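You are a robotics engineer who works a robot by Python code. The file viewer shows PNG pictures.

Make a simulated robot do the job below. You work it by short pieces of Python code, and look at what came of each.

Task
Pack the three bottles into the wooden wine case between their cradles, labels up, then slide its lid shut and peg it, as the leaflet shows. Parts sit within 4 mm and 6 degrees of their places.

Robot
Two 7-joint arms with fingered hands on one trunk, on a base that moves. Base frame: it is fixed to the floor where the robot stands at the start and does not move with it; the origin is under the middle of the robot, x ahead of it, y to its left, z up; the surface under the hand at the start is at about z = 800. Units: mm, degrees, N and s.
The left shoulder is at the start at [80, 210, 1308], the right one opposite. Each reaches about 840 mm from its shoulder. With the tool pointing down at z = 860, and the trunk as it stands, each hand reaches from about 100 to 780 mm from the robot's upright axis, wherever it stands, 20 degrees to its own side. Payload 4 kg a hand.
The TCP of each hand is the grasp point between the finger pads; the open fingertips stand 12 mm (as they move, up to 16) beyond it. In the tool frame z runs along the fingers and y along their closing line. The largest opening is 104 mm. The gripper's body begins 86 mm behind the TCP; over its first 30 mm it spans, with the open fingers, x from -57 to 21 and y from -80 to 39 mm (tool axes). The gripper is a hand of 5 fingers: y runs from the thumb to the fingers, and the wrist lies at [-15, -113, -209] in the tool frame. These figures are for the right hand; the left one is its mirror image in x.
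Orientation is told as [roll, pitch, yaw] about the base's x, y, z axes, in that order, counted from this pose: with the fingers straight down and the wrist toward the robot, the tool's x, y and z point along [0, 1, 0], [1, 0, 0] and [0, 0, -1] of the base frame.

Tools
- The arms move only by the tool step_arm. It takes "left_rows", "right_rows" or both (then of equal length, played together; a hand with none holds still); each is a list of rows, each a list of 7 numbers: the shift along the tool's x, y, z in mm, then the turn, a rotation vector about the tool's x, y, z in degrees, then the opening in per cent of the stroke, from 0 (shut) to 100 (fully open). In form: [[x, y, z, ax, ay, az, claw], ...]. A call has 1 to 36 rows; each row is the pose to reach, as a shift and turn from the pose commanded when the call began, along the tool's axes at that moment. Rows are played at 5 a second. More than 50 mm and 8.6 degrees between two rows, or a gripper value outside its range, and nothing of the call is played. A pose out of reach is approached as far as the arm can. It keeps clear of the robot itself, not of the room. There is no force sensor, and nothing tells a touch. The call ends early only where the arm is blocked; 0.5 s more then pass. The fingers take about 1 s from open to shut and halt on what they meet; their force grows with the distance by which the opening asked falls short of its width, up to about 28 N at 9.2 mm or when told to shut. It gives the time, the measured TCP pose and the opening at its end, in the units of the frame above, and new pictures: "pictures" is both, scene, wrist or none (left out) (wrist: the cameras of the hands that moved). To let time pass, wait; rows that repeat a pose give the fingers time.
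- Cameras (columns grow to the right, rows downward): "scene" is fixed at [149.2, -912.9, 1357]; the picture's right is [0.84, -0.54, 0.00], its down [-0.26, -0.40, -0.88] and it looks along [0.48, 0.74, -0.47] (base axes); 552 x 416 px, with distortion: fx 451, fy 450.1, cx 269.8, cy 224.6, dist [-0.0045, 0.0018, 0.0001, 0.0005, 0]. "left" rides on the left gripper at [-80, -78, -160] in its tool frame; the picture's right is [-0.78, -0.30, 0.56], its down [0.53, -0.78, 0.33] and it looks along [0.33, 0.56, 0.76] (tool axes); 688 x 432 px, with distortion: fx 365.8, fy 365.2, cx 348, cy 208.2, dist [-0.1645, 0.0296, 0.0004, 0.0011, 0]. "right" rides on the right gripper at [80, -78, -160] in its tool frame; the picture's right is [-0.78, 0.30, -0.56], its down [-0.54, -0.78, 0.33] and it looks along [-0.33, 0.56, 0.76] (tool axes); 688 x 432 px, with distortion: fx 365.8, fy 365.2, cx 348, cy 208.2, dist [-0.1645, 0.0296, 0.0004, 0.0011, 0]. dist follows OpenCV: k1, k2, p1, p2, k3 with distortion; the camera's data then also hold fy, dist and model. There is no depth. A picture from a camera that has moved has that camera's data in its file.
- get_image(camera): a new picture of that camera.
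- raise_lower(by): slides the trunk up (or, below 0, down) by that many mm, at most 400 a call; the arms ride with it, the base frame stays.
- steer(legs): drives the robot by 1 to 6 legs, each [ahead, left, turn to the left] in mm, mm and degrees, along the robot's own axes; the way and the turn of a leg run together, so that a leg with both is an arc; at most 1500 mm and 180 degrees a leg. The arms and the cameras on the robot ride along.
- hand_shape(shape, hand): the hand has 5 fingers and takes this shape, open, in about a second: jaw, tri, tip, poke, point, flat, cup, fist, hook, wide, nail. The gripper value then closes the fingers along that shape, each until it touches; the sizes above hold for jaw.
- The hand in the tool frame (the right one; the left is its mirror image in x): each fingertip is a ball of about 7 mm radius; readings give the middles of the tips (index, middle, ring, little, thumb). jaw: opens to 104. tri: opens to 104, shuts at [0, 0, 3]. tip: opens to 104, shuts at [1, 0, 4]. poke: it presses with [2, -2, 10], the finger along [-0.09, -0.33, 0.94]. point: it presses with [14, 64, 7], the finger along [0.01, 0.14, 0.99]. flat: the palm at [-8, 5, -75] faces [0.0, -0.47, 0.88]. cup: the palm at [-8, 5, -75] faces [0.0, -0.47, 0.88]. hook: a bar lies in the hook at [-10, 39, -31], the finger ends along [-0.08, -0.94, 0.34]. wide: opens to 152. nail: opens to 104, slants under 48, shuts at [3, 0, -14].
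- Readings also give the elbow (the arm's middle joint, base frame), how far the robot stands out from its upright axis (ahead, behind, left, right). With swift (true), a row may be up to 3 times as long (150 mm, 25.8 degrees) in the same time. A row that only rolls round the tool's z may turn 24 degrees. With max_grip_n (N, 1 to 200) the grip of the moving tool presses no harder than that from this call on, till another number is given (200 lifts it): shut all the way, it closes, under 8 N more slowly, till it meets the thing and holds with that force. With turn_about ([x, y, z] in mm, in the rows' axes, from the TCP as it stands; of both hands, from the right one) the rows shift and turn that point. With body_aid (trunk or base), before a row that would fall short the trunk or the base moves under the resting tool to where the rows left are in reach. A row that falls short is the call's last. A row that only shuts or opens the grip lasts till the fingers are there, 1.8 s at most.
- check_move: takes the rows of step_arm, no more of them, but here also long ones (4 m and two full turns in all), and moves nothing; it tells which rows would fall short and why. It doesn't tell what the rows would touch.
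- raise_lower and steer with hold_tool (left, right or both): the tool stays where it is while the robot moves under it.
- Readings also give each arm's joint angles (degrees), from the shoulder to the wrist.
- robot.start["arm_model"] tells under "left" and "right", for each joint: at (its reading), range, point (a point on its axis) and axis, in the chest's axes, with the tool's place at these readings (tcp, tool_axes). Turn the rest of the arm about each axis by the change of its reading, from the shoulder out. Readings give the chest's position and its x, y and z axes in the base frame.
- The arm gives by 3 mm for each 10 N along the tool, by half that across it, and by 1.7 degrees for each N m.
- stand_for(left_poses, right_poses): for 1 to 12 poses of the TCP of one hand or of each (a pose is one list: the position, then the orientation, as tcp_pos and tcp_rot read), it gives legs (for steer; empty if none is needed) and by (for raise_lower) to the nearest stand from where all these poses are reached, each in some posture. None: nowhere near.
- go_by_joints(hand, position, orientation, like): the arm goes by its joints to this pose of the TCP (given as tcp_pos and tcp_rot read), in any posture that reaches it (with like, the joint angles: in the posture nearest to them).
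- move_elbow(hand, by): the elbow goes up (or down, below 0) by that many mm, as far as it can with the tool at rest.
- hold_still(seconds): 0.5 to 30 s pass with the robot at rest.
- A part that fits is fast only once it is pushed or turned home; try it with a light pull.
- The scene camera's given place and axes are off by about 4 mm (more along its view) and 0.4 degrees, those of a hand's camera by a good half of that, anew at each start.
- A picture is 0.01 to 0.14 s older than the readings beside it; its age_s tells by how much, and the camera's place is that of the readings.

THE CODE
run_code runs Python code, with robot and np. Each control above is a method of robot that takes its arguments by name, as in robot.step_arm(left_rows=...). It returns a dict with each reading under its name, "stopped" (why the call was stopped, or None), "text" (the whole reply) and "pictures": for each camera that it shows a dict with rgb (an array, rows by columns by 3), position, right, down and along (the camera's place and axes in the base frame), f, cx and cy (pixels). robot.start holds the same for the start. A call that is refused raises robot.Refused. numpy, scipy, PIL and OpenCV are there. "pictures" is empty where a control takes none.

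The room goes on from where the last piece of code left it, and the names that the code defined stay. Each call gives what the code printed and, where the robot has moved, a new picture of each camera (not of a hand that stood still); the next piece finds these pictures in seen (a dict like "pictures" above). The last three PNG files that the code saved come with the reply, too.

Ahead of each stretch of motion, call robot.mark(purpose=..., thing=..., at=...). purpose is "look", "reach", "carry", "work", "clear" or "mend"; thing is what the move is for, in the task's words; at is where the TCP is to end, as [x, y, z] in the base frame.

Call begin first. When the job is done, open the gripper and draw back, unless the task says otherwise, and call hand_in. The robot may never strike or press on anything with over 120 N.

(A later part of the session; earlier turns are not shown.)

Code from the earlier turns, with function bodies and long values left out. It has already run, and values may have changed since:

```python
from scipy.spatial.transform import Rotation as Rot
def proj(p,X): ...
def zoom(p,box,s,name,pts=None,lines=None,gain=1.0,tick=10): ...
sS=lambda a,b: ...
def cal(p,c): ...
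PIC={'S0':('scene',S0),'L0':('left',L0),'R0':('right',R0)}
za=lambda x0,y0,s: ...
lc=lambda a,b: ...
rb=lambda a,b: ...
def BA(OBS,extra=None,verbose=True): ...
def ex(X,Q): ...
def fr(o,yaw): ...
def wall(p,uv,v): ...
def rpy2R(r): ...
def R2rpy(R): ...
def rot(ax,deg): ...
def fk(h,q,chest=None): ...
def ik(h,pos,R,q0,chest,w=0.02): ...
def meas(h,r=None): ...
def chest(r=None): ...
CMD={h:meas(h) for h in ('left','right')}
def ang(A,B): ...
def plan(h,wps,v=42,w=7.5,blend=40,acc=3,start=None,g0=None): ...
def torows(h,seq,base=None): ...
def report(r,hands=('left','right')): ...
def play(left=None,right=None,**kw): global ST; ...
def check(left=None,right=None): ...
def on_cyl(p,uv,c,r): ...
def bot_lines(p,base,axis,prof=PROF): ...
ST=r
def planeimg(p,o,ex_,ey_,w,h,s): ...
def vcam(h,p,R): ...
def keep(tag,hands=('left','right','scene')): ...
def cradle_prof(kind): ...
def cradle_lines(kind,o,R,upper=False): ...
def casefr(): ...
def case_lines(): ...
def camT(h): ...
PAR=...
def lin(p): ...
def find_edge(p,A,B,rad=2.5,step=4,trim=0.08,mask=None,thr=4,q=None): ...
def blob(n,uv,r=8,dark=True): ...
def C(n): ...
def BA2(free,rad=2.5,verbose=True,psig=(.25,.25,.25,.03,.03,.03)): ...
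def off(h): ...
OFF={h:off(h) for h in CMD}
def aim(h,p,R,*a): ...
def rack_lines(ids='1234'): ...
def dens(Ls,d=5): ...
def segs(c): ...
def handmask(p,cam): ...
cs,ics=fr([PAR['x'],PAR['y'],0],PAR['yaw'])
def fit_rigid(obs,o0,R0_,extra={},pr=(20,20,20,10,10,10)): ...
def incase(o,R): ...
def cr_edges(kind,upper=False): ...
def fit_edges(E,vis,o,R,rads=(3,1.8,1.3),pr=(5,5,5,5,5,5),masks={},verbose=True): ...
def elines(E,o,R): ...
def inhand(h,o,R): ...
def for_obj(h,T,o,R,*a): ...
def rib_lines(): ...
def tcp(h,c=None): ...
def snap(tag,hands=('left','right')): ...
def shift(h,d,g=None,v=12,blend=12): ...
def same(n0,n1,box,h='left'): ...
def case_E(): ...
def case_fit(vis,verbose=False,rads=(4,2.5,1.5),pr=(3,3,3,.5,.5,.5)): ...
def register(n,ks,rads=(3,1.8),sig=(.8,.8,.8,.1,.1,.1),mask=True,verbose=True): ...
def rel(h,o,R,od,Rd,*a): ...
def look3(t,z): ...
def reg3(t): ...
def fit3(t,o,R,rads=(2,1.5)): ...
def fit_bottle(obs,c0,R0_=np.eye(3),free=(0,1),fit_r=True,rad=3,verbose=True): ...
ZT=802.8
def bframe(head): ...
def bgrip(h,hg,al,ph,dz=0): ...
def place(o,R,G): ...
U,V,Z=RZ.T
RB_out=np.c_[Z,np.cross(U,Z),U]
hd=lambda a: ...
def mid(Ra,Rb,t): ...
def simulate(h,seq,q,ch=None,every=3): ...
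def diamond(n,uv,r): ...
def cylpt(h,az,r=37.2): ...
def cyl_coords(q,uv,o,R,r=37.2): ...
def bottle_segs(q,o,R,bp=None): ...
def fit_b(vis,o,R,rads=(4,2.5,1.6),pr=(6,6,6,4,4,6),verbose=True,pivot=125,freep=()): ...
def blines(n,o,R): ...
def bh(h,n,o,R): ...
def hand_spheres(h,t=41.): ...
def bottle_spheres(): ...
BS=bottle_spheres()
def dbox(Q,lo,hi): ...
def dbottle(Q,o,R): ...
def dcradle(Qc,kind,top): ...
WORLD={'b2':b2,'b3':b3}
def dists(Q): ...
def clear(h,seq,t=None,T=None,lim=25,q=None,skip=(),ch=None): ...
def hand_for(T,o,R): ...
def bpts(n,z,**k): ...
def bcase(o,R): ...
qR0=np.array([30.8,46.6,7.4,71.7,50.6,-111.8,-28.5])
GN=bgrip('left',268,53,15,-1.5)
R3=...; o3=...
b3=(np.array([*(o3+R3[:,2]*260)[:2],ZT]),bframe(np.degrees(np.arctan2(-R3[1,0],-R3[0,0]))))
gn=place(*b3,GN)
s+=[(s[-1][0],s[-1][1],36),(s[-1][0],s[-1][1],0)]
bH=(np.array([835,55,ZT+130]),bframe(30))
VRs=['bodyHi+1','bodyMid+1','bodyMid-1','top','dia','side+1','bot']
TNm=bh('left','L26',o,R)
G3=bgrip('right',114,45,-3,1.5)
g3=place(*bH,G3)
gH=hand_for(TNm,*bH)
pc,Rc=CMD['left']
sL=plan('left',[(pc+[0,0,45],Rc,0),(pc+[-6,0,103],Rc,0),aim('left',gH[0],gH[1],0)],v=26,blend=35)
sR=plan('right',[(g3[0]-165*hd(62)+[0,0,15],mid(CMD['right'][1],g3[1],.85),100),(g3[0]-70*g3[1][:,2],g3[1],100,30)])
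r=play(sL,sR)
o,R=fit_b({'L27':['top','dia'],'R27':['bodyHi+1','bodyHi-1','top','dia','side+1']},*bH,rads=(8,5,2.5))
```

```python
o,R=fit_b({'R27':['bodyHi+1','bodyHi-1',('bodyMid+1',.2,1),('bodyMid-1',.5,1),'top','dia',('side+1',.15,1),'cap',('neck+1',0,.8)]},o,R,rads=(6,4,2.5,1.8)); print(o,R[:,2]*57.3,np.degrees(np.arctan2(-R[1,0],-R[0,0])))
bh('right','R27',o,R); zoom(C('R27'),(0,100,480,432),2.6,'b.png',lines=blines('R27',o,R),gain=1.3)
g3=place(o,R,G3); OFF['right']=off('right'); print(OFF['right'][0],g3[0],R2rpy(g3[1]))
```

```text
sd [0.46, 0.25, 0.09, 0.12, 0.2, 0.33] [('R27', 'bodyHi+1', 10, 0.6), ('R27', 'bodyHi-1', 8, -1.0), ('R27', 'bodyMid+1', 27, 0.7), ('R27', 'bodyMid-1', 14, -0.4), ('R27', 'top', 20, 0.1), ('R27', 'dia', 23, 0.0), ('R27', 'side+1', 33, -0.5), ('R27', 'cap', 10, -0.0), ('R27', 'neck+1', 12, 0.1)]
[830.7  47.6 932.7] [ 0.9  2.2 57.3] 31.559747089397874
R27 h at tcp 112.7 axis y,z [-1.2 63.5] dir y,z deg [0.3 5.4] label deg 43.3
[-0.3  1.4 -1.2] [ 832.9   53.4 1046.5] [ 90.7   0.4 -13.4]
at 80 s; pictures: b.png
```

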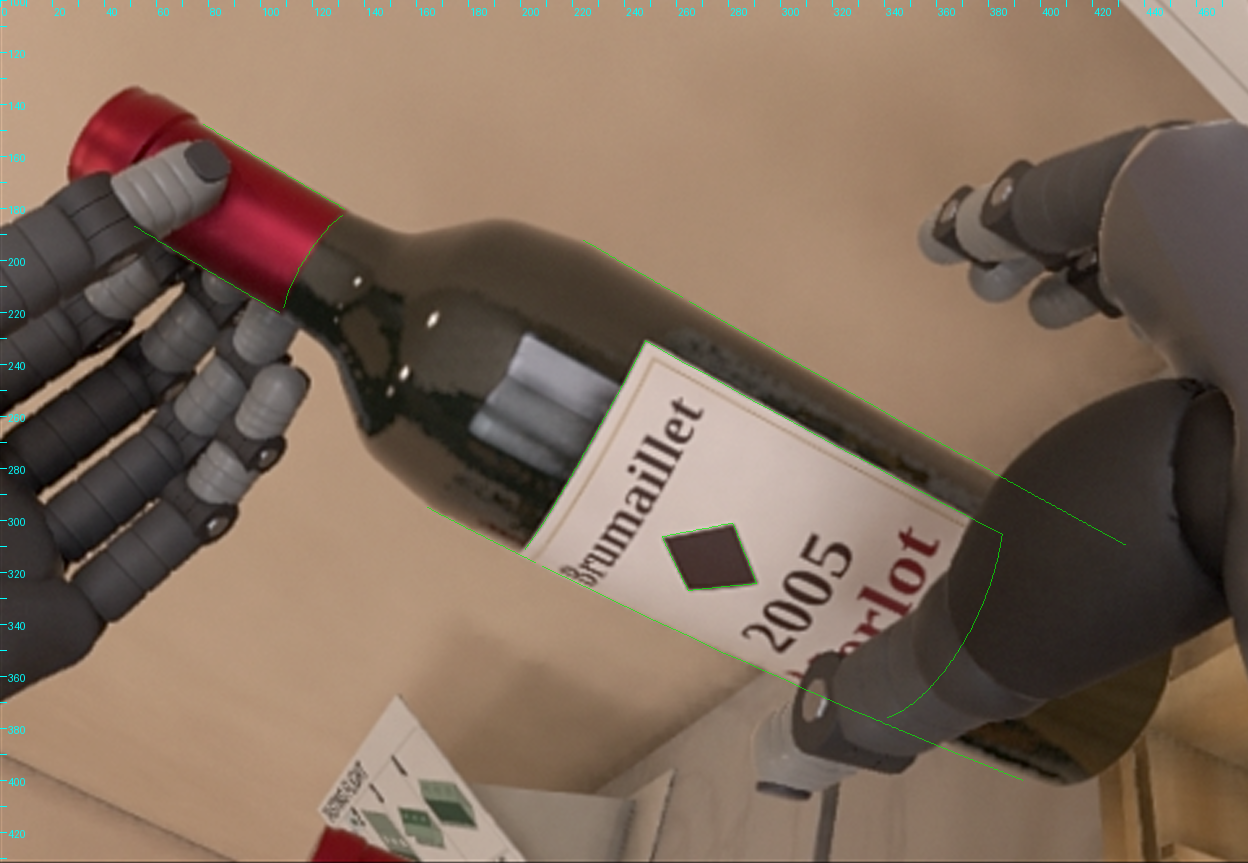

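```python
o=o+[1,0,0]; g3=place(o,R,G3)
robot.mark(purpose='reach',thing='second bottle',at=g3[0].round().tolist())
s=plan('right',[aim('right',g3[0]-22*g3[1][:,2],g3[1],100,20),aim('right',g3[0],g3[1],90,12)],blend=20)
s+=[(s[-1][0],s[-1][1],78),(s[-1][0],s[-1][1],0)]
r=play(None,s,max_grip_n=200); print(r['right_fingertips']); snap('28',('right',))
VHR=[('bodyMid-1',.85,1),'bodyHi-1',('bodyHi+1',.5,1),('side+1',.5,1),('top',.1,1),('dia',0,.25),('dia',.75,1),'cap']
VHR=[('bodyMid+1',.85,1),'bodyHi+1',('bodyHi-1',.5,1),('side+1',.55,1),('top',.1,1),'dia','cap']
o,R=fit_b({'R28':VHR},o,R,rads=(8,5,2.5,1.8)); bh('right','R28',o,R)
zoom(C('R28'),(0,0,520,432),2.4,'b.png',lines=blines('R28',o,R),gain=1.3)
```

```text
t 82.9 stopped None
right [ 834.8   50.5 1047.9] [ 90.8   0.4 -13.4] w 72.8 err [ 0.6 -1.5  0.1] [0.17, -0.01, -0.21] q [-20.8  30.4  12.4  55.2  93.2 -29.7 -10. ] elb [375.1, -178.9, 1040.9]
[[5.7, 48.4, 4.1], [-12.1, 38.7, 3.3], [-26.9, 44.7, 0.7], [-43.9, 41.1, -12.7], [0.2, -45.7, 2.5]]
sd [0.26, 0.2, 0.05, 0.14, 0.14, 0.34] [('R28', 'bodyMid+1', 6, 0.6), ('R28', 'bodyHi+1', 14, 0.6), ('R28', 'bodyHi-1', 6, -0.7), ('R28', 'side+1', 23, -0.5), ('R28', 'top', 24, 0.0), ('R28', 'dia', 31, -0.0), ('R28', 'cap', 13, -0.0)]
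R28 h at tcp 114.7 axis y,z [-4.3  0.8] dir y,z deg [1.3 3.1] label deg 45.3
at 83 s; pictures: scene, right, b.png
```

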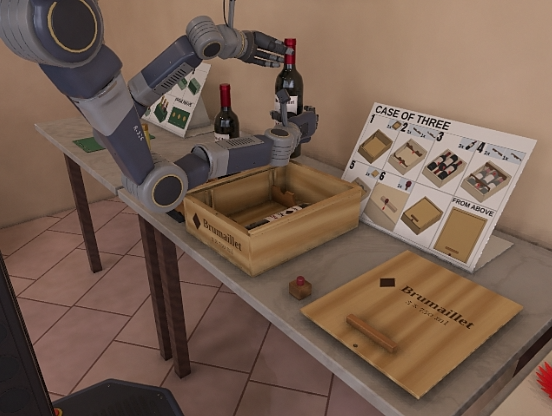

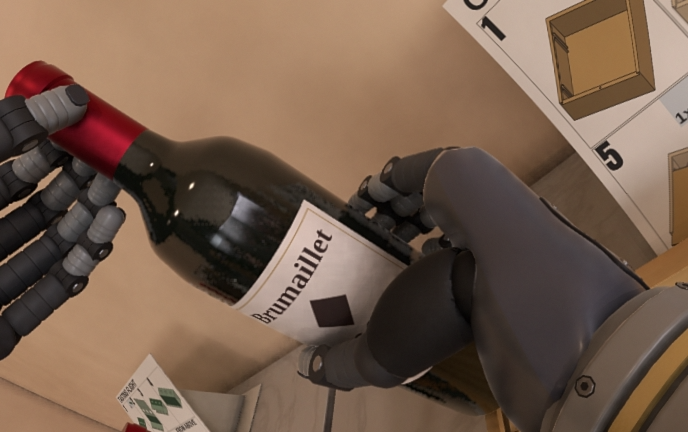

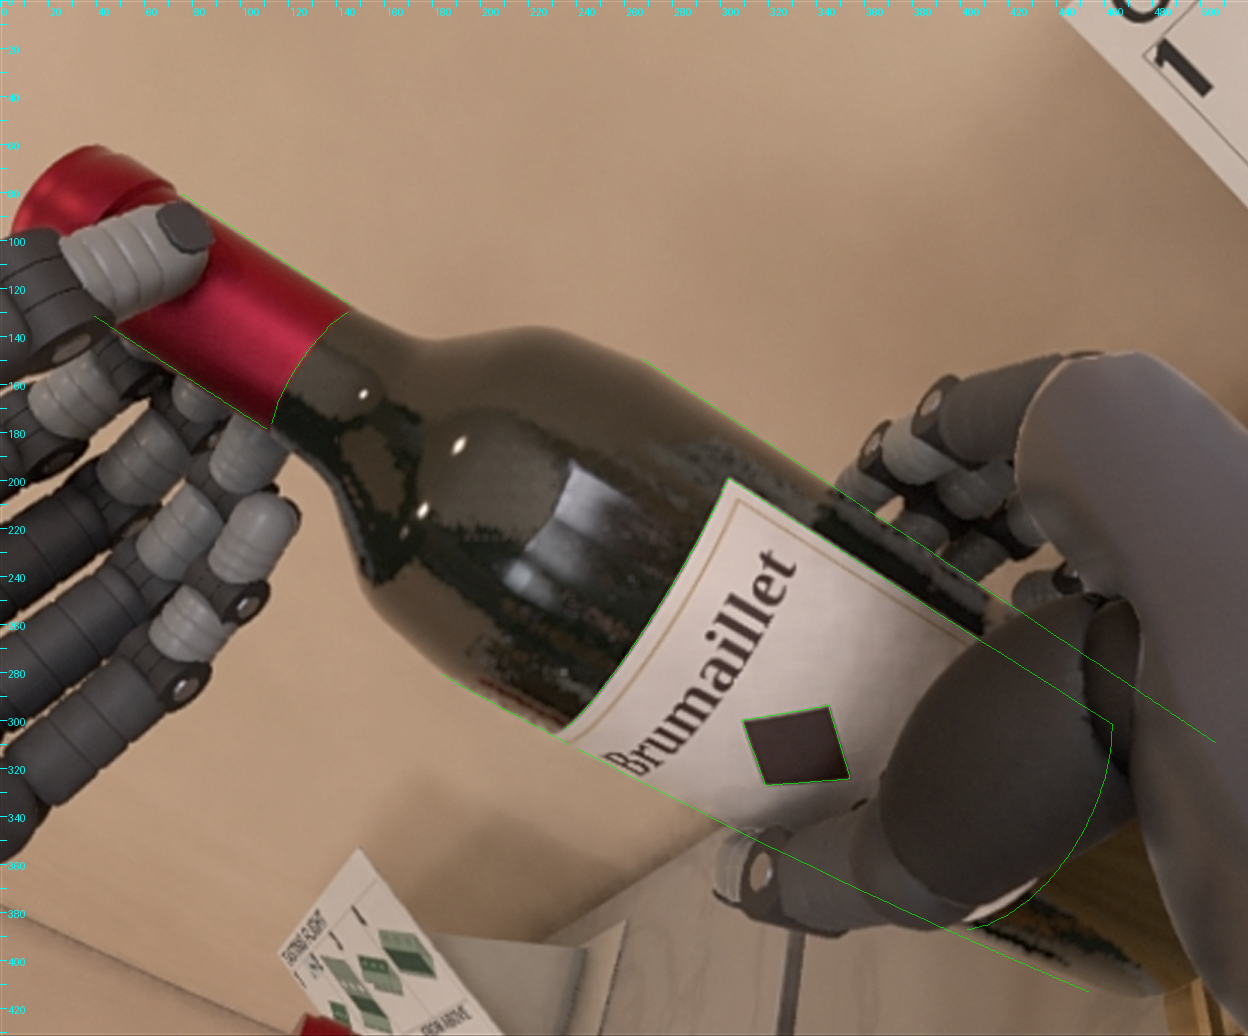

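```python
r=robot.hold_still(seconds=1.5); ST=r; report(r); print(r['right_fingertips'],r['left_fingertips']); snap('29',('right',))
o,R=fit_b({'R29':VHR},o,R,rads=(8,5,2.5,1.8)); bh('right','R29',o,R)
zoom(C('R29'),(0,0,520,432),2.4,'b.png',lines=blines('R29',o,R),gain=1.3)
```

```text
t 84.4 stopped None
left [ 831.5   57.  1200.8] [-73.5  -0.4  66.5] w 17.5 err [0.4 0.9 0.9] [-0.05, 0.41, 0.2] q [-10.7  35.  -18.6  94.  -39.7 -67.5 120.5] elb [406.8, 167.1, 1050.9]
right [ 834.    49.1 1048.2] [ 90.5   0.1 -13.3] w 62.2 err [-0.2 -2.9  0.4] [-0.19, -0.23, -0.11] q [-20.8  30.4  12.6  55.2  93.6 -29.9 -11. ] elb [375.1, -178.9, 1040.9]
[[4.3, 38.8, 5.2], [-11.2, 40.6, 4.2], [-28.4, 41.1, 0.4], [-43.3, 39.3, -12.4], [1.4, -41.5, 2.7]] [[-5.2, 19.1, 3.8], [10.6, 17.5, 3.4], [27.6, 14.5, -0.6], [42.0, 14.0, -11.7], [-0.2, -19.4, 3.9]]
sd [0.26, 0.19, 0.05, 0.14, 0.14, 0.34] [('R29', 'bodyMid+1', 6, 0.5), ('R29', 'bodyHi+1', 14, 0.7), ('R29', 'bodyHi-1', 7, -0.8), ('R29', 'side+1', 23, -0.5), ('R29', 'top', 24, 0.0), ('R29', 'dia', 31, 0.0), ('R29', 'cap', 13, 0.0)]
R29 h at tcp 114.6 axis y,z [-1.7  0.1] dir y,z deg [1.3 3.1] label deg 45.0
at 84 s; pictures: scene, right, b.png
```

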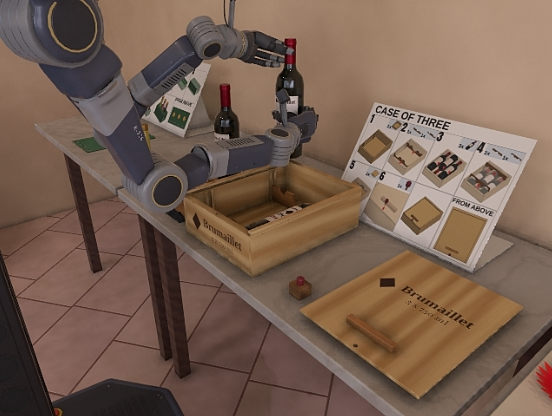

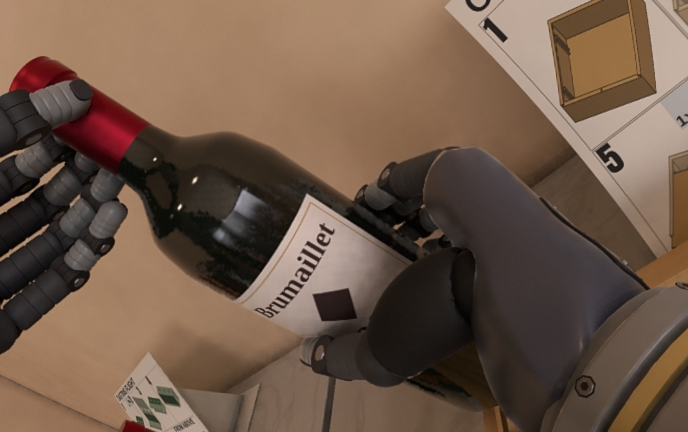

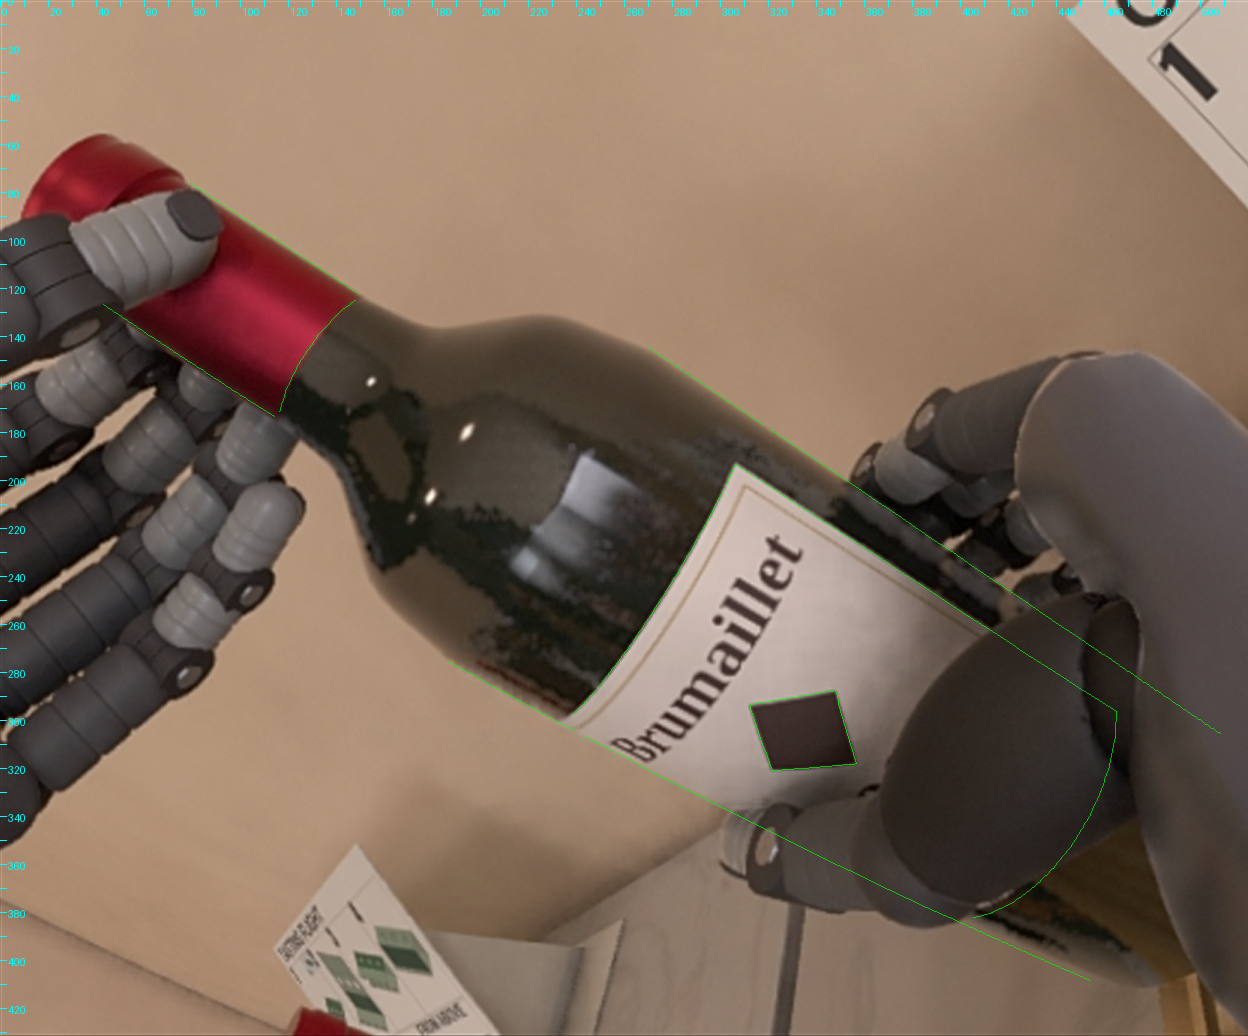

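```python
TB=bh('right','R29',o,R); ZA=851.3; oRt=cs(22.9,-80,ZA); oLf=cs(22.9,80,ZA); oMd=cs(317.9,0,ZA)
def midpose(beta,hc):
    """bottle resting on the back edge of the back notch, hc from its base"""
    b=np.radians(beta); a=-U*np.cos(b)+Z*np.sin(b); n=U*np.sin(b)+Z*np.cos(b)
    return cs(277.8,0,ZA-37)+n*37-a*hc,np.c_[n,np.cross(a,n),a]
W0=dict(WORLD); WORLD={'b1':(oRt,RB_out),'b3':(oLf,RB_out)}
for beta,hc in ((17,22),(19,20),(21,17)):
    ob_=midpose(beta,hc); Q=BS[:,:3]@ob_[1].T+ob_[0]; print(beta,hc,{k:round(float(v.min()),1) for k,v in dists(Q).items() if v.min()<15})
    for hg,al,ph in ((116,0,3),(120,5,3),(120,0,8)):
        G=bgrip('left',hg,al,ph,0); g=place(*ob_,G); print('  B',hg,al,ph,end=' '); clear('left',[(g[0],g[1],0)],47,lim=12)
b2=(np.array([740.7,234.1,ZT]),bframe(11)); WORLD={'b1':(oRt,RB_out),'b3':(oLf,RB_out),'b2':b2}
qL=np.array(ST['left_joint angles']); ch2=(chest()[0]+[0,0,-60],chest()[1])
for hg,al,ph in ((116,0,3),(120,5,3),(120,0,6),(120,3,5)):
    G=bgrip('left',hg,al,ph,0); g=place(*b2,G); print('pick',hg,al,ph,end=' '); q=clear('left',[(g[0]-d*g[1][:,2],g[1],100) for d in (70,35,0)],q=np.array([0,10,0,60,0,-30,90.]),lim=22,ch=ch2); print(q)
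```

```text
R29 h at tcp 114.6 axis y,z [-1.7  0.1] dir y,z deg [1.3 3.1] label deg 45.0
17 22 {'table': 7.9, 'floor': 2.4, 'wallB': 5.9, 'crB': 0.7, 'b1': 9.7, 'b3': 9.7}
  B 116 0 3 1 rows; closest: {('hand', 'b1'): (-5.9, 0), ('hand', 'b3'): (-4.2, 0)}
  B 120 5 3 1 rows; closest: {('hand', 'b1'): (-7.0, 0), ('hand', 'b3'): (-1.2, 0)}
  B 120 0 8 1 rows; closest: {('hand', 'b1'): (-4.9, 0), ('hand', 'b3'): (-3.6, 0)}
19 20 {'table': 7.8, 'floor': 2.3, 'wallB': 5.7, 'crB': 1.0, 'b1': 10.4, 'b3': 10.4}
  B 116 0 3 1 rows; closest: {('hand', 'b1'): (-4.3, 0), ('hand', 'b3'): (-2.2, 0)}
  B 120 5 3 1 rows; closest: {('hand', 'b1'): (-5.5, 0), ('hand', 'b3'): (1.1, 0)}
  B 120 0 8 1 rows; closest: {('hand', 'b1'): (-3.1, 0), ('hand', 'b3'): (-1.5, 0)}
21 17 {'table': 8.2, 'floor': 2.7, 'wallB': 6.4, 'crB': 1.4, 'b1': 10.9, 'b3': 10.9}
  B 116 0 3 1 rows; closest: {('hand', 'b1'): (-2.2, 0), ('hand', 'b3'): (0.3, 0)}
  B 120 5 3 1 rows; closest: {('hand', 'b1'): (-3.7, 0), ('hand', 'b3'): (3.9, 0)}
  B 120 0 8 1 rows; closest: {('hand', 'b1'): (-0.9, 0), ('hand', 'b3'): (1.2, 0)}
pick 116 0 3 3 rows; closest: {('IK', 'fail'): (np.float64(-25.69962621120302), 2), ('hand', 'wallL'): (-0.3, 0), ('hand', 'wallF'): (3.4, 0), ('hand', 'c4'): (13.8, 2), ('hand', 'c1'): (18.1, 1), ('arm', 'wallL'): (20.9, 1), ('hand', 'b2'): (13.9, 2)}
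[-62.1  10.6  51.9  80.1 -90.1 -58.6 172. ]
pick 120 5 3 3 rows; closest: {('IK', 'fail'): (np.float64(-22.42815446108713), 2), ('hand', 'wallL'): (20.2, 2), ('hand', 'c1'): (21.8, 1), ('hand', 'c4'): (17.4, 2), ('hand', 'b2'): (13.9, 2)}
[ 105.7   -8.8 -113.9   83.2  -90.1  -51.5  172. ]
pick 120 0 6 3 rows; closest: {('IK', 'fail'): (np.float64(-15.995614650798968), 2), ('hand', 'wallL'): (4.5, 1), ('hand', 'wallF'): (11.9, 1), ('arm', 'wallL'): (20.7, 1), ('hand', 'b2'): (13.9, 2)}
[-61.2  10.8  50.7  79.9 -90.2 -59.3 172. ]
pick 120 3 5 3 rows; closest: {('IK', 'fail'): (np.float64(-17.630019296041556), 2), ('hand', 'wallL'): (14.2, 2), ('hand', 'wallF'): (19.8, 1), ('hand', 'c4'): (20.9, 2), ('hand', 'b2'): (13.9, 2)}
[ 107.   -10.9 -114.5   81.9  -91.9  -53.2  172. ]
at 84 s; pictures: none, as the robot has not moved
```

```python
WORLD={'b1':(oRt,RB_out),'b2':b2}
pl,Rl=CMD['left']; robot.mark(purpose='clear',thing='second bottle',at=(pl+[-170,110,30]).round().tolist())
r=play([(pl,Rl,40),(pl,Rl,58)]); print(r['left_fingertips']); snap('30',('right',))
o,R=fit_b({'R30':VHR},o,R,rads=(6,4,2.5,1.8),verbose=False); TB=bh('right','R30',o,R)
VHR+=['neck+1','neck-1']
d3=hand_for(TB,oLf,RB_out); pc,Rc=CMD['right']
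sL=plan('left',[(pl-Rl[:,2]*55,Rl,65,25),(pl+[-150,90,25],rot('z',8)@Rl,85),((600,215,1200),rot('z',15)@Rl,100)])
sR=plan('right',[(pc+[-15,-8,8],mid(Rc,d3[1],.06),0),(d3[0]+[70,10,205],mid(Rc,d3[1],.5),0),(d3[0]+[5,-3,140],mid(Rc,d3[1],.95),0),(d3[0]+[0,0,112]-V*4,d3[1],0,25)],v=34,w=5.5)
sR=[(pc,Rc,0)]*5+sR
clear('left',sL,q=ST['left_joint angles']); clear('right',sR,41,TB,q=ST['right_joint angles'],lim=30); check(sL,sR)
```

```text
t 86.8 stopped None
left [ 831.5   56.7 1200.9] [-73.6  -0.6  66.5] w 58.3 err [0.4 0.6 1. ] [0.09, 0.24, 0.2] q [-10.8  34.9 -18.6  94.  -39.9 -67.4 120.6] elb [406.9, 167.2, 1050.2]
[[-6.2, 37.7, 4.4], [11.3, 36.7, 4.4], [27.7, 37.9, 0.4], [42.2, 41.0, -12.0], [-0.3, -38.3, 3.0]]
R30 h at tcp 108.8 axis y,z [3.2 6. ] dir y,z deg [-1.  -0.2] label deg 45.0
10 rows; closest: {}
25 rows; closest: {('held', 'wallL'): (27.1, 4), ('held', 'wallB'): (27.0, 0)}
25 rows: every row is in reach
left fingertips at the last pose, as now bent (base frame): [[610.0, 250.0, 1206.0], [605.0, 251.0, 1190.0], [597.0, 254.0, 1175.0], [582.0, 258.0, 1165.0], [596.0, 177.0, 1200.0]]
right fingertips at the last pose, as now bent (base frame): [[651.0, -36.0, 939.0], [634.0, -40.0, 939.0], [619.0, -46.0, 941.0], [604.0, -54.0, 952.0], [639.0, 17.0, 996.0]]
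at 87 s; pictures: scene, left
```

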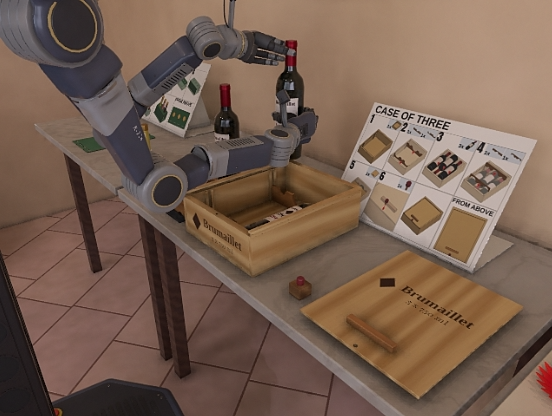

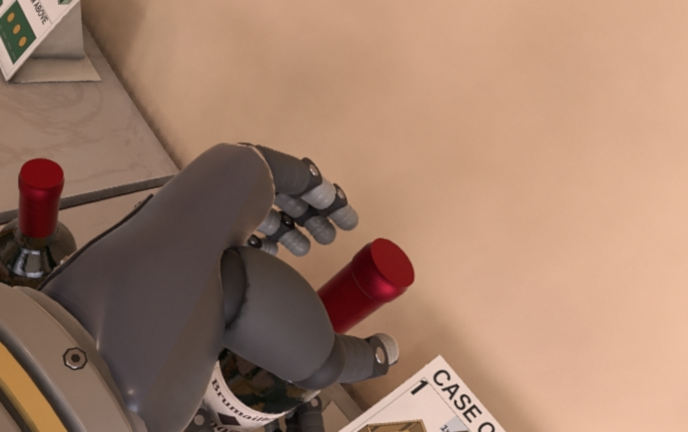

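```python
print(ST['right_fingertips'],ST['right_width'])
zoom(C('R30'),(0,0,520,432),2.4,'b.png',lines=blines('R30',o,R),gain=1.3)
```

```text
[[4.3, 38.8, 5.2], [-12.4, 40.5, 3.7], [-27.8, 42.1, -0.4], [-44.8, 38.7, -12.4], [-0.7, -39.9, 2.5]] 61.7
at 87 s; pictures: b.png
```

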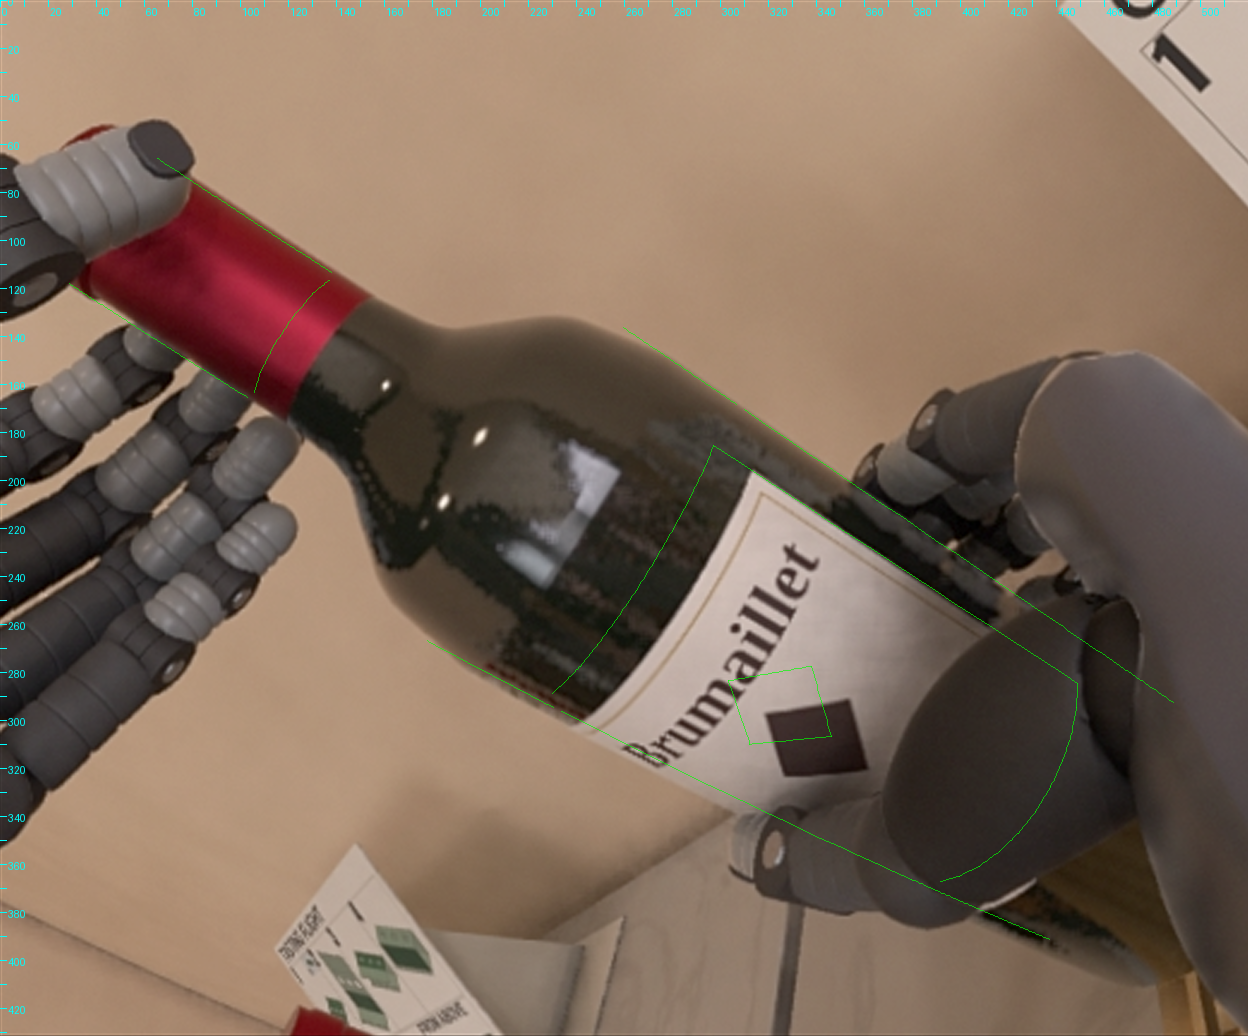

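```python
def bscore(vis,o,R):
    tot=0
    for n,ks in vis.items():
        q=C(n); E=bottle_segs(q,o,R)
        for k in ks:
            k,tr=(k,(0,1)) if isinstance(k,str) else (k[0],k[1:])
            if k[:4]=='body': continue
            sg=E.get(k,[])
            for j,(A,B) in enumerate(sg):
                t0,t1=(0,1) if len(sg)>1 else tr
                tot+=sum(abs(x[3])<1.1 for x in find_edge(PIC[n][1],o+R@(A+t0*(B-A)),o+R@(A+t1*(B-A)),rad=1.6,q=q,thr=18,trim=.1))
    return tot
def fit_multi(vis,o,R,n=14,dt=3,dr=3,pivot=125,**k):
    rng=np.random.default_rng(0); best=None
    for i in range(n):
        x=rng.normal(size=6)*[dt*.6,dt*.6,dt,dr,dr,dr*.7]*(i>0); R2=R@Rot.from_rotvec(x[3:],degrees=True).as_matrix(); o2=o+R[:,2]*pivot+R@x[:3]-R2[:,2]*pivot
        try: o2,R2=fit_b(vis,o2,R2,rads=(5,3,1.8),verbose=False,pivot=pivot,**k)
        except Exception as e: continue
        sc=bscore(vis,o2,R2)
        if best is None or sc>best[0]: best=(sc,o2,R2)
    print('score',best[0]); return fit_b(vis,best[1],best[2],rads=(2.5,1.8),pivot=pivot,**k)
p,Rt=tcp('right'); T29=(G3[1].T@(-G3[0]-[0,0,4]),G3[1].T)
o,R=fit_multi({'R30':VHR},p+Rt@T29[0],Rt@T29[1]); TB=bh('right','R30',o,R)
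d3=hand_for(TB,oLf,RB_out)
sR=plan('right',[(pc+[-15,-8,10],mid(Rc,d3[1],.06),0),(d3[0]+[70,10,208],mid(Rc,d3[1],.5),0),(d3[0]+[5,-3,142],mid(Rc,d3[1],.95),0),(d3[0]+[0,0,112]-V*4,d3[1],0,25)],v=34,w=5.5)
sR=[(pc,Rc,0)]*5+sR
clear('right',sR,41,TB,q=ST['right_joint angles'],lim=30)
assert 115<-TB[0][0]/TB[1][0,2]<121
robot.mark(purpose='carry',thing='second bottle',at=d3[0].round().tolist())
r=play(sL,sR); print(r['right_fingertips']); snap('31',('right','scene'))
p,Rt=tcp('right'); o,R=fit_multi({'R31':VHR},p+Rt@TB[0],Rt@TB[1],n=20); TB2=bh('right','R31',o,R); bcase(o,R)
zoom(C('R31'),(0,0,688,432),2,'b.png',lines=blines('R31',o,R)+rib_lines(),gain=1.3)
```

```text
score 122
sd [0.25, 0.18, 0.05, 0.09, 0.13, 0.31] [('R30', 'bodyMid+1', 6, 0.5), ('R30', 'bodyHi+1', 14, 0.6), ('R30', 'bodyHi-1', 6, -0.6), ('R30', 'side+1', 23, -0.6), ('R30', 'top', 24, 0.0), ('R30', 'dia', 31, 0.0), ('R30', 'cap', 13, -0.0), ('R30', 'neck+1', 21, -0.0), ('R30', 'neck-1', 15, 0.2)]
R30 h at tcp 117.0 axis y,z [-1.4 -0.1] dir y,z deg [0.8 1.7] label deg 45.4
25 rows; closest: {('held', 'wallL'): (19.9, 0), ('held', 'wallB'): (19.2, 4)}
t 93.0 stopped None
left [ 598.1  214.6 1201.7] [-73.8  -0.7  81.2] w 99.0 err [-1.9 -0.4  1.7] [0.09, 0.04, -0.11] q [ -5.3  -6.6 -18.4 143.4 -54.9 -74.7 112.8] elb [198.5, 200.9, 1013.7]
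right [652.6  -9.8 961.7] [  2.8  45.3 -81.1] w 60.6 err [ 0.4  1.1 -0.6] [-0.09, -0.21, 0.08] q [ -26.    33.6    6.8   81.4    4.2 -110.8  104.5] elb [384.2, -163.6, 1045.9]
[[6.6, 40.9, 3.5], [-11.7, 40.8, 4.2], [-27.8, 42.1, -0.4], [-42.5, 39.1, -12.6], [2.1, -39.0, 2.5]]
score 108
sd [0.25, 0.18, 0.05, 0.09, 0.14, 0.31] [('R31', 'bodyMid+1', 6, 0.4), ('R31', 'bodyHi+1', 14, 0.3), ('R31', 'bodyHi-1', 4, -0.0), ('R31', 'side+1', 23, -0.7), ('R31', 'top', 26, 0.0), ('R31', 'dia', 30, 0.1), ('R31', 'cap', 13, -0.0), ('R31', 'neck+1', 20, 0.4), ('R31', 'neck-1', 22, -0.2)]
R31 h at tcp 115.7 axis y,z [0.  0.7] dir y,z deg [ 2.1 -0.4] label deg 45.1
base [ 23.   80.7 959.3] top [317.7  69.1 962.9] label roll -0.2
at 93 s; pictures: scene, right, left, b.png
```

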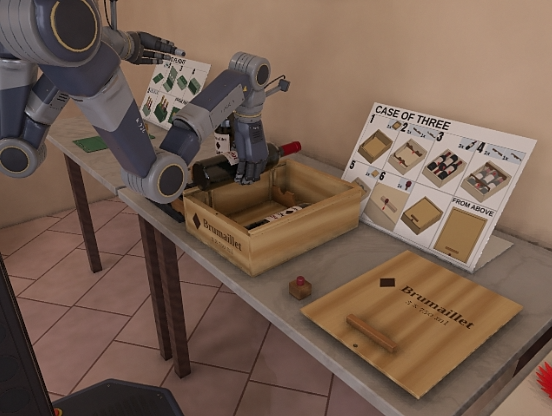

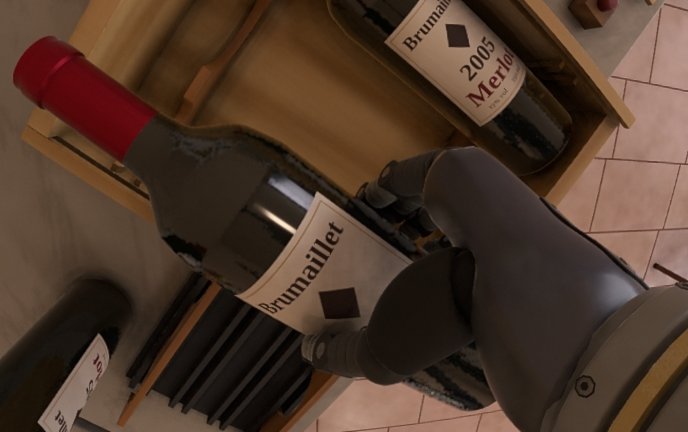

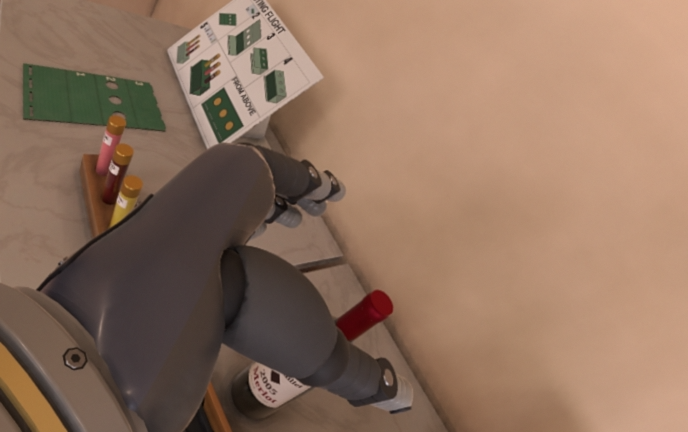

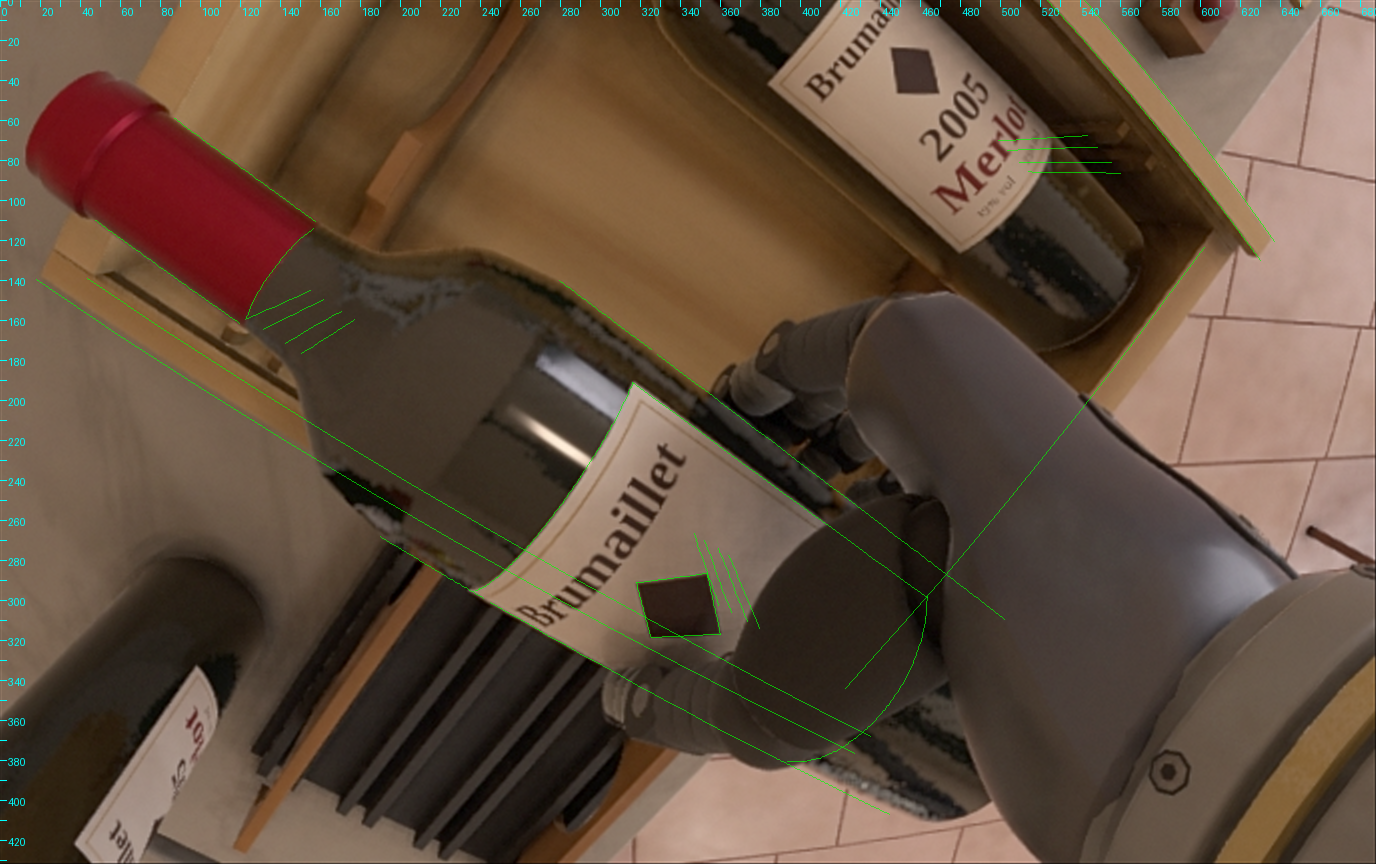

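```python
import inspect
I=zoom(PIC['R31'][1],(0,0,688,432),2,'a.png',gain=1.3,tick=20)
I=zoom(PIC['S31'][1],(0,0,552,416),2,'b.png',gain=1.2,tick=20)
```

```text
at 93 s; pictures: a.png, b.png
```

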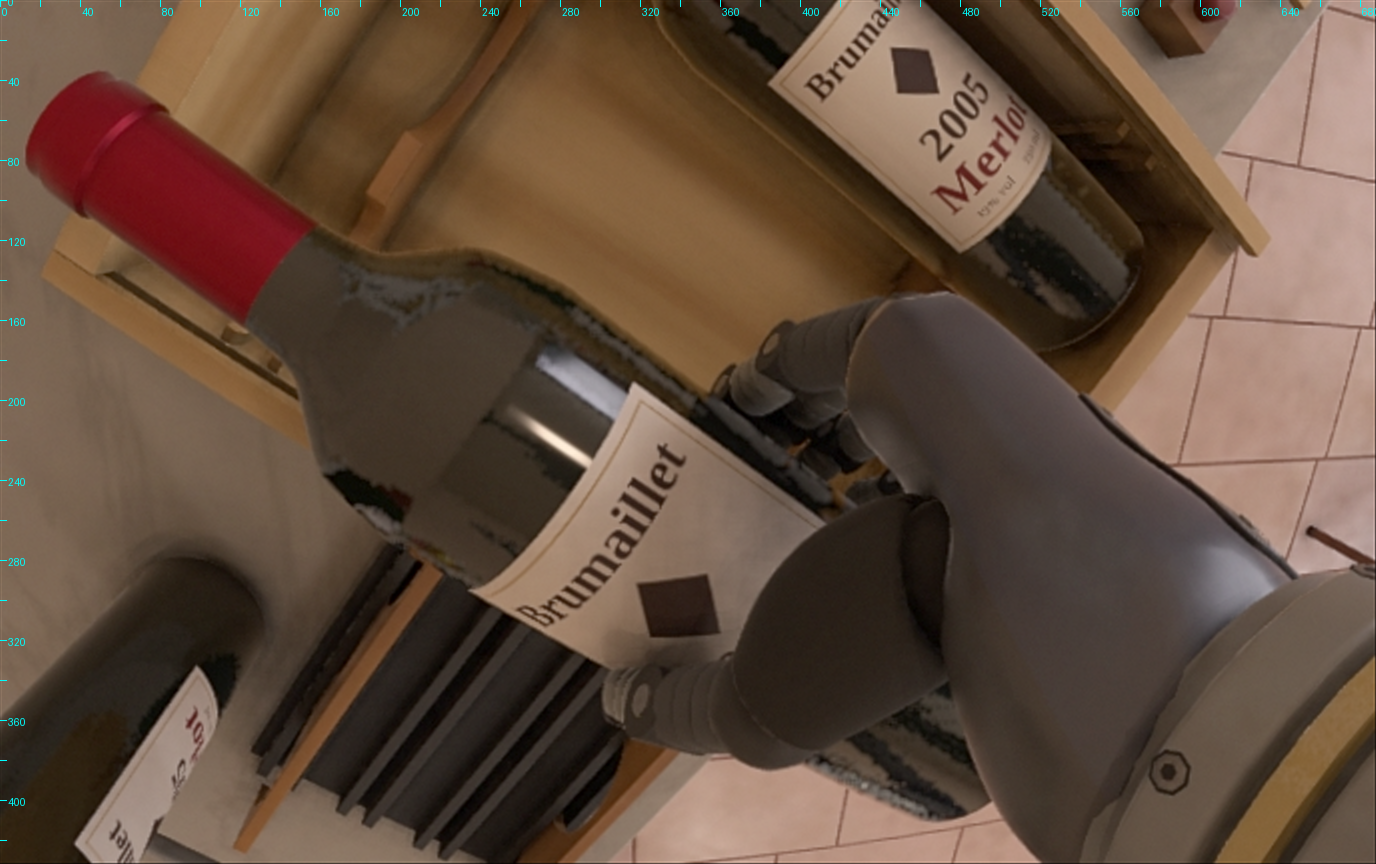

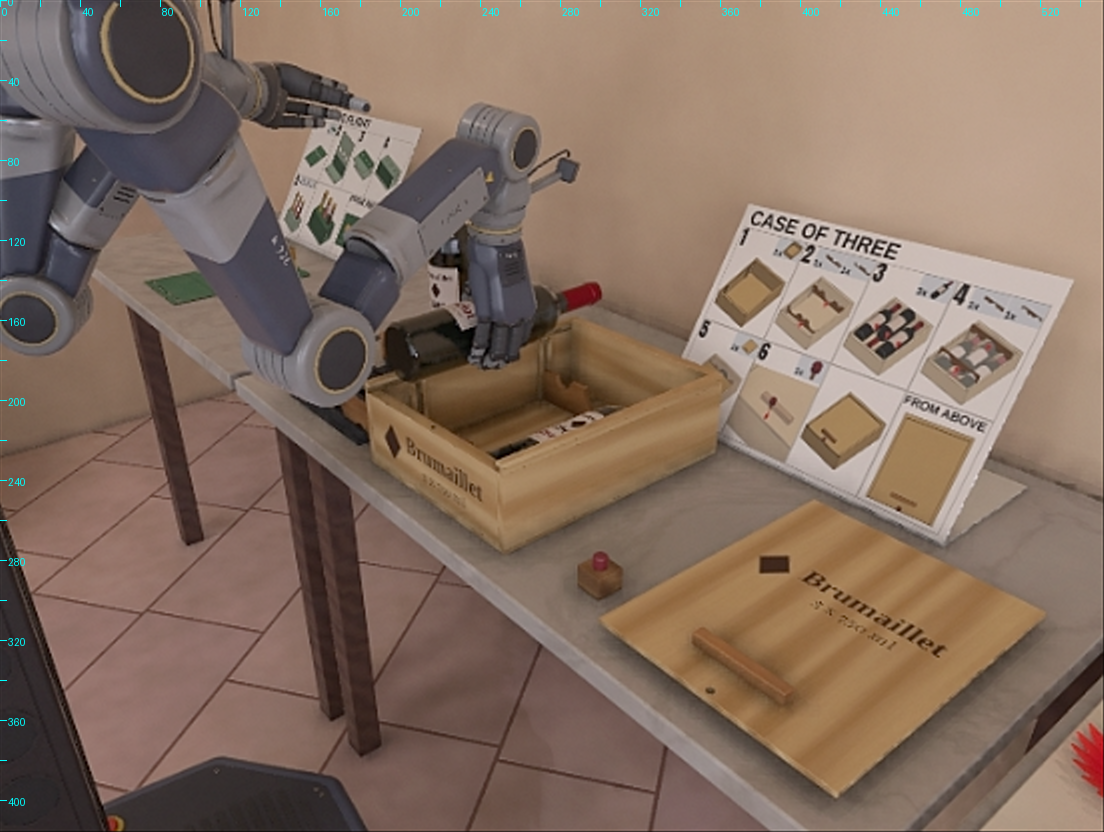

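```python
o31,R31_=o.copy(),R.copy()
D=segs(PAR)
q=C('R31')
for k,(A,B) in D.items():
    if k[:2] in('oL','oR','oB','iL','iR','fi','fo','bR','vF','vB'): print(k,proj(q,np.array([A,(A+B)/2,B])).round(0).tolist())
zoom(q,(0,0,688,432),2,'a.png',gain=1.3,tick=20,lines=[np.array(D[k]) for k in ['oL','oR','oB','iL','iR','fi','fo']]+blines('R31',o,R)+blines('R31',oRt,RB_out))
```

```text
oL [[427.0, 377.0], [247.0, 282.0], [18.0, 140.0]]
oR [[637.0, 121.0], [496.0, -50.0], [267.0, -272.0]]
oB [[18.0, 140.0], [126.0, -58.0], [267.0, -272.0]]
iL [[435.0, 368.0], [264.0, 276.0], [44.0, 139.0]]
iR [[630.0, 130.0], [495.0, -31.0], [280.0, -226.0]]
fo [[436.0, 351.0], [526.0, 248.0], [612.0, 136.0]]
fi [[423.0, 344.0], [514.0, 238.0], [602.0, 124.0]]
bR [[551.0, 110.0], [432.0, -9.0], [275.0, -138.0]]
vFL [[393.0, 307.0], [408.0, 337.0], [427.0, 377.0]]
vFR [[551.0, 110.0], [588.0, 114.0], [637.0, 121.0]]
vBL [[98.0, 123.0], [65.0, 130.0], [18.0, 140.0]]
vBR [[275.0, -138.0], [273.0, -183.0], [267.0, -272.0]]
at 93 s; pictures: a.png
```

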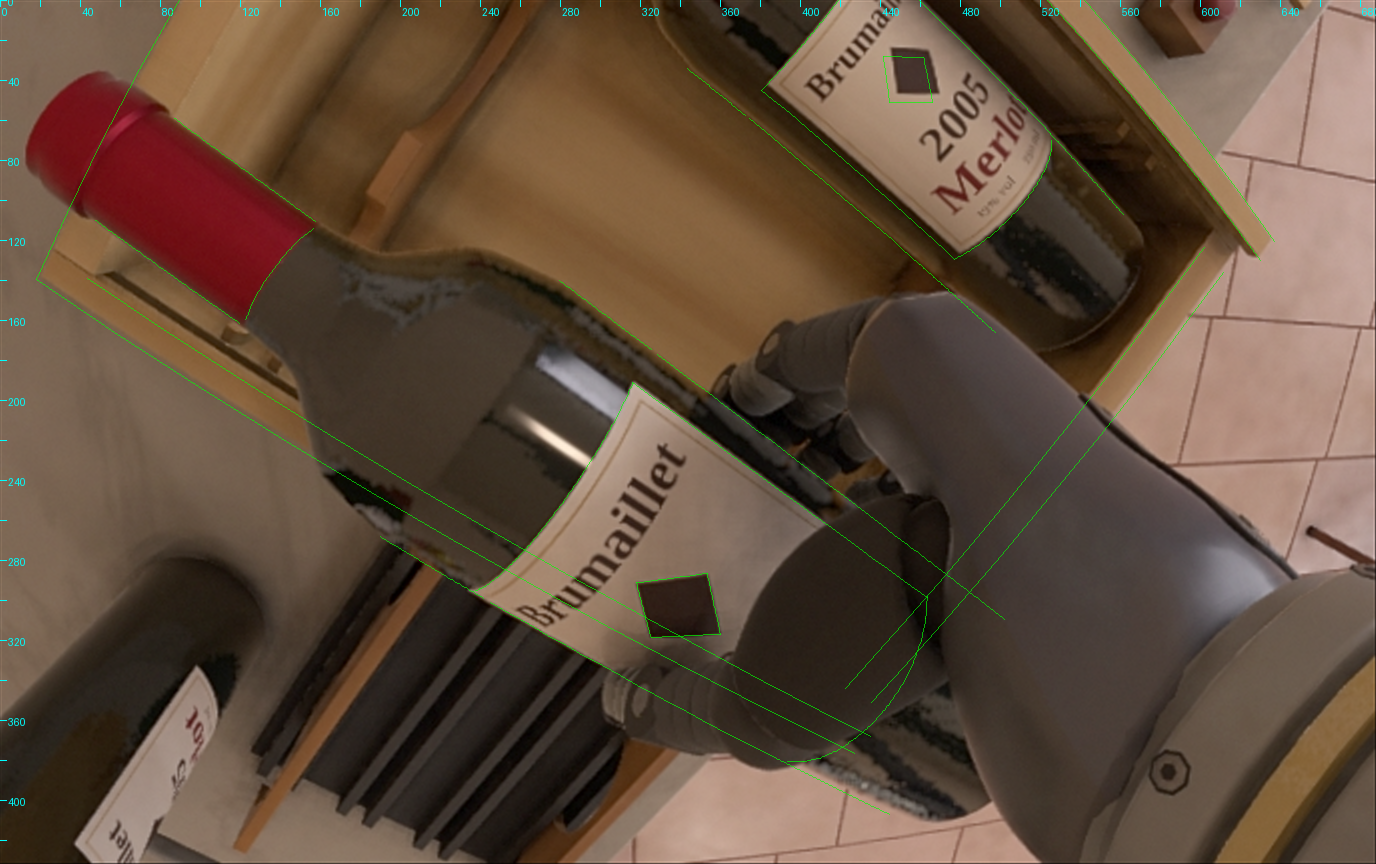

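```python
register('R31',[('oL',.7,1),('oR',0,.35),('iR',0.02,.38),('fo',.62,.97),('fi',.6,.97),('oB',0.01,.06),('oB',.22,.36)],mask=False)
o,R=fit_b({'R31':VHR},o31,R31_,rads=(3,1.8)); bcase(o,R); TB2=bh('right','R31',o,R)
V1=[('side+1',0,1),('bot',0.1,1),'dia',('top',.6,1),('bodyMid+1',0,1),('bodyLo+1',.3,1)]
o1,R1=fit_multi({'R31':V1},oRt,RB_out,pr=(1,.7,4,.5,.5,10)); bcase(o1,R1)
zoom(C('R31'),(300,0,620,200),4,'a.png',gain=1.3,tick=20,lines=blines('R31',o1,R1))
```

```text
R31 [-0.33, 1.33, -1.35, 0.04, -0.04, -0.06] [('oL', 40, 0.0), ('oR', 33, 0.0), ('iR', 35, -0.1), ('fo', 22, 0.2), ('fi', 23, -0.1), ('oB', 5, 0.2), ('oB', 12, -0.2)]
sd [0.24, 0.18, 0.04, 0.09, 0.14, 0.32] [('R31', 'bodyMid+1', 6, 0.5), ('R31', 'bodyHi+1', 14, 0.4), ('R31', 'bodyHi-1', 4, -0.5), ('R31', 'side+1', 22, -0.7), ('R31', 'top', 26, 0.0), ('R31', 'dia', 24, 0.1), ('R31', 'cap', 13, 0.0), ('R31', 'neck+1', 20, 0.4), ('R31', 'neck-1', 22, -0.1)]
base [ 22.8  81.9 960.8] top [317.6  70.  964.4] label roll -0.0
R31 h at tcp 115.8 axis y,z [-1.8  0.4] dir y,z deg [ 2.1 -0.5] label deg 45.2
score 50
sd [0.68, 0.35, 0.39, 0.29, 0.31, 0.45] [('R31', 'bot', 18, 0.0), ('R31', 'dia', 19, 0.1), ('R31', 'bodyMid+1', 21, 0.1), ('R31', 'bodyLo+1', 9, -0.0)]
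base [ 23.2 -81.6 849.4] top [318.1 -78.8 855.7] label roll -4.5
at 93 s; pictures: a.png
```

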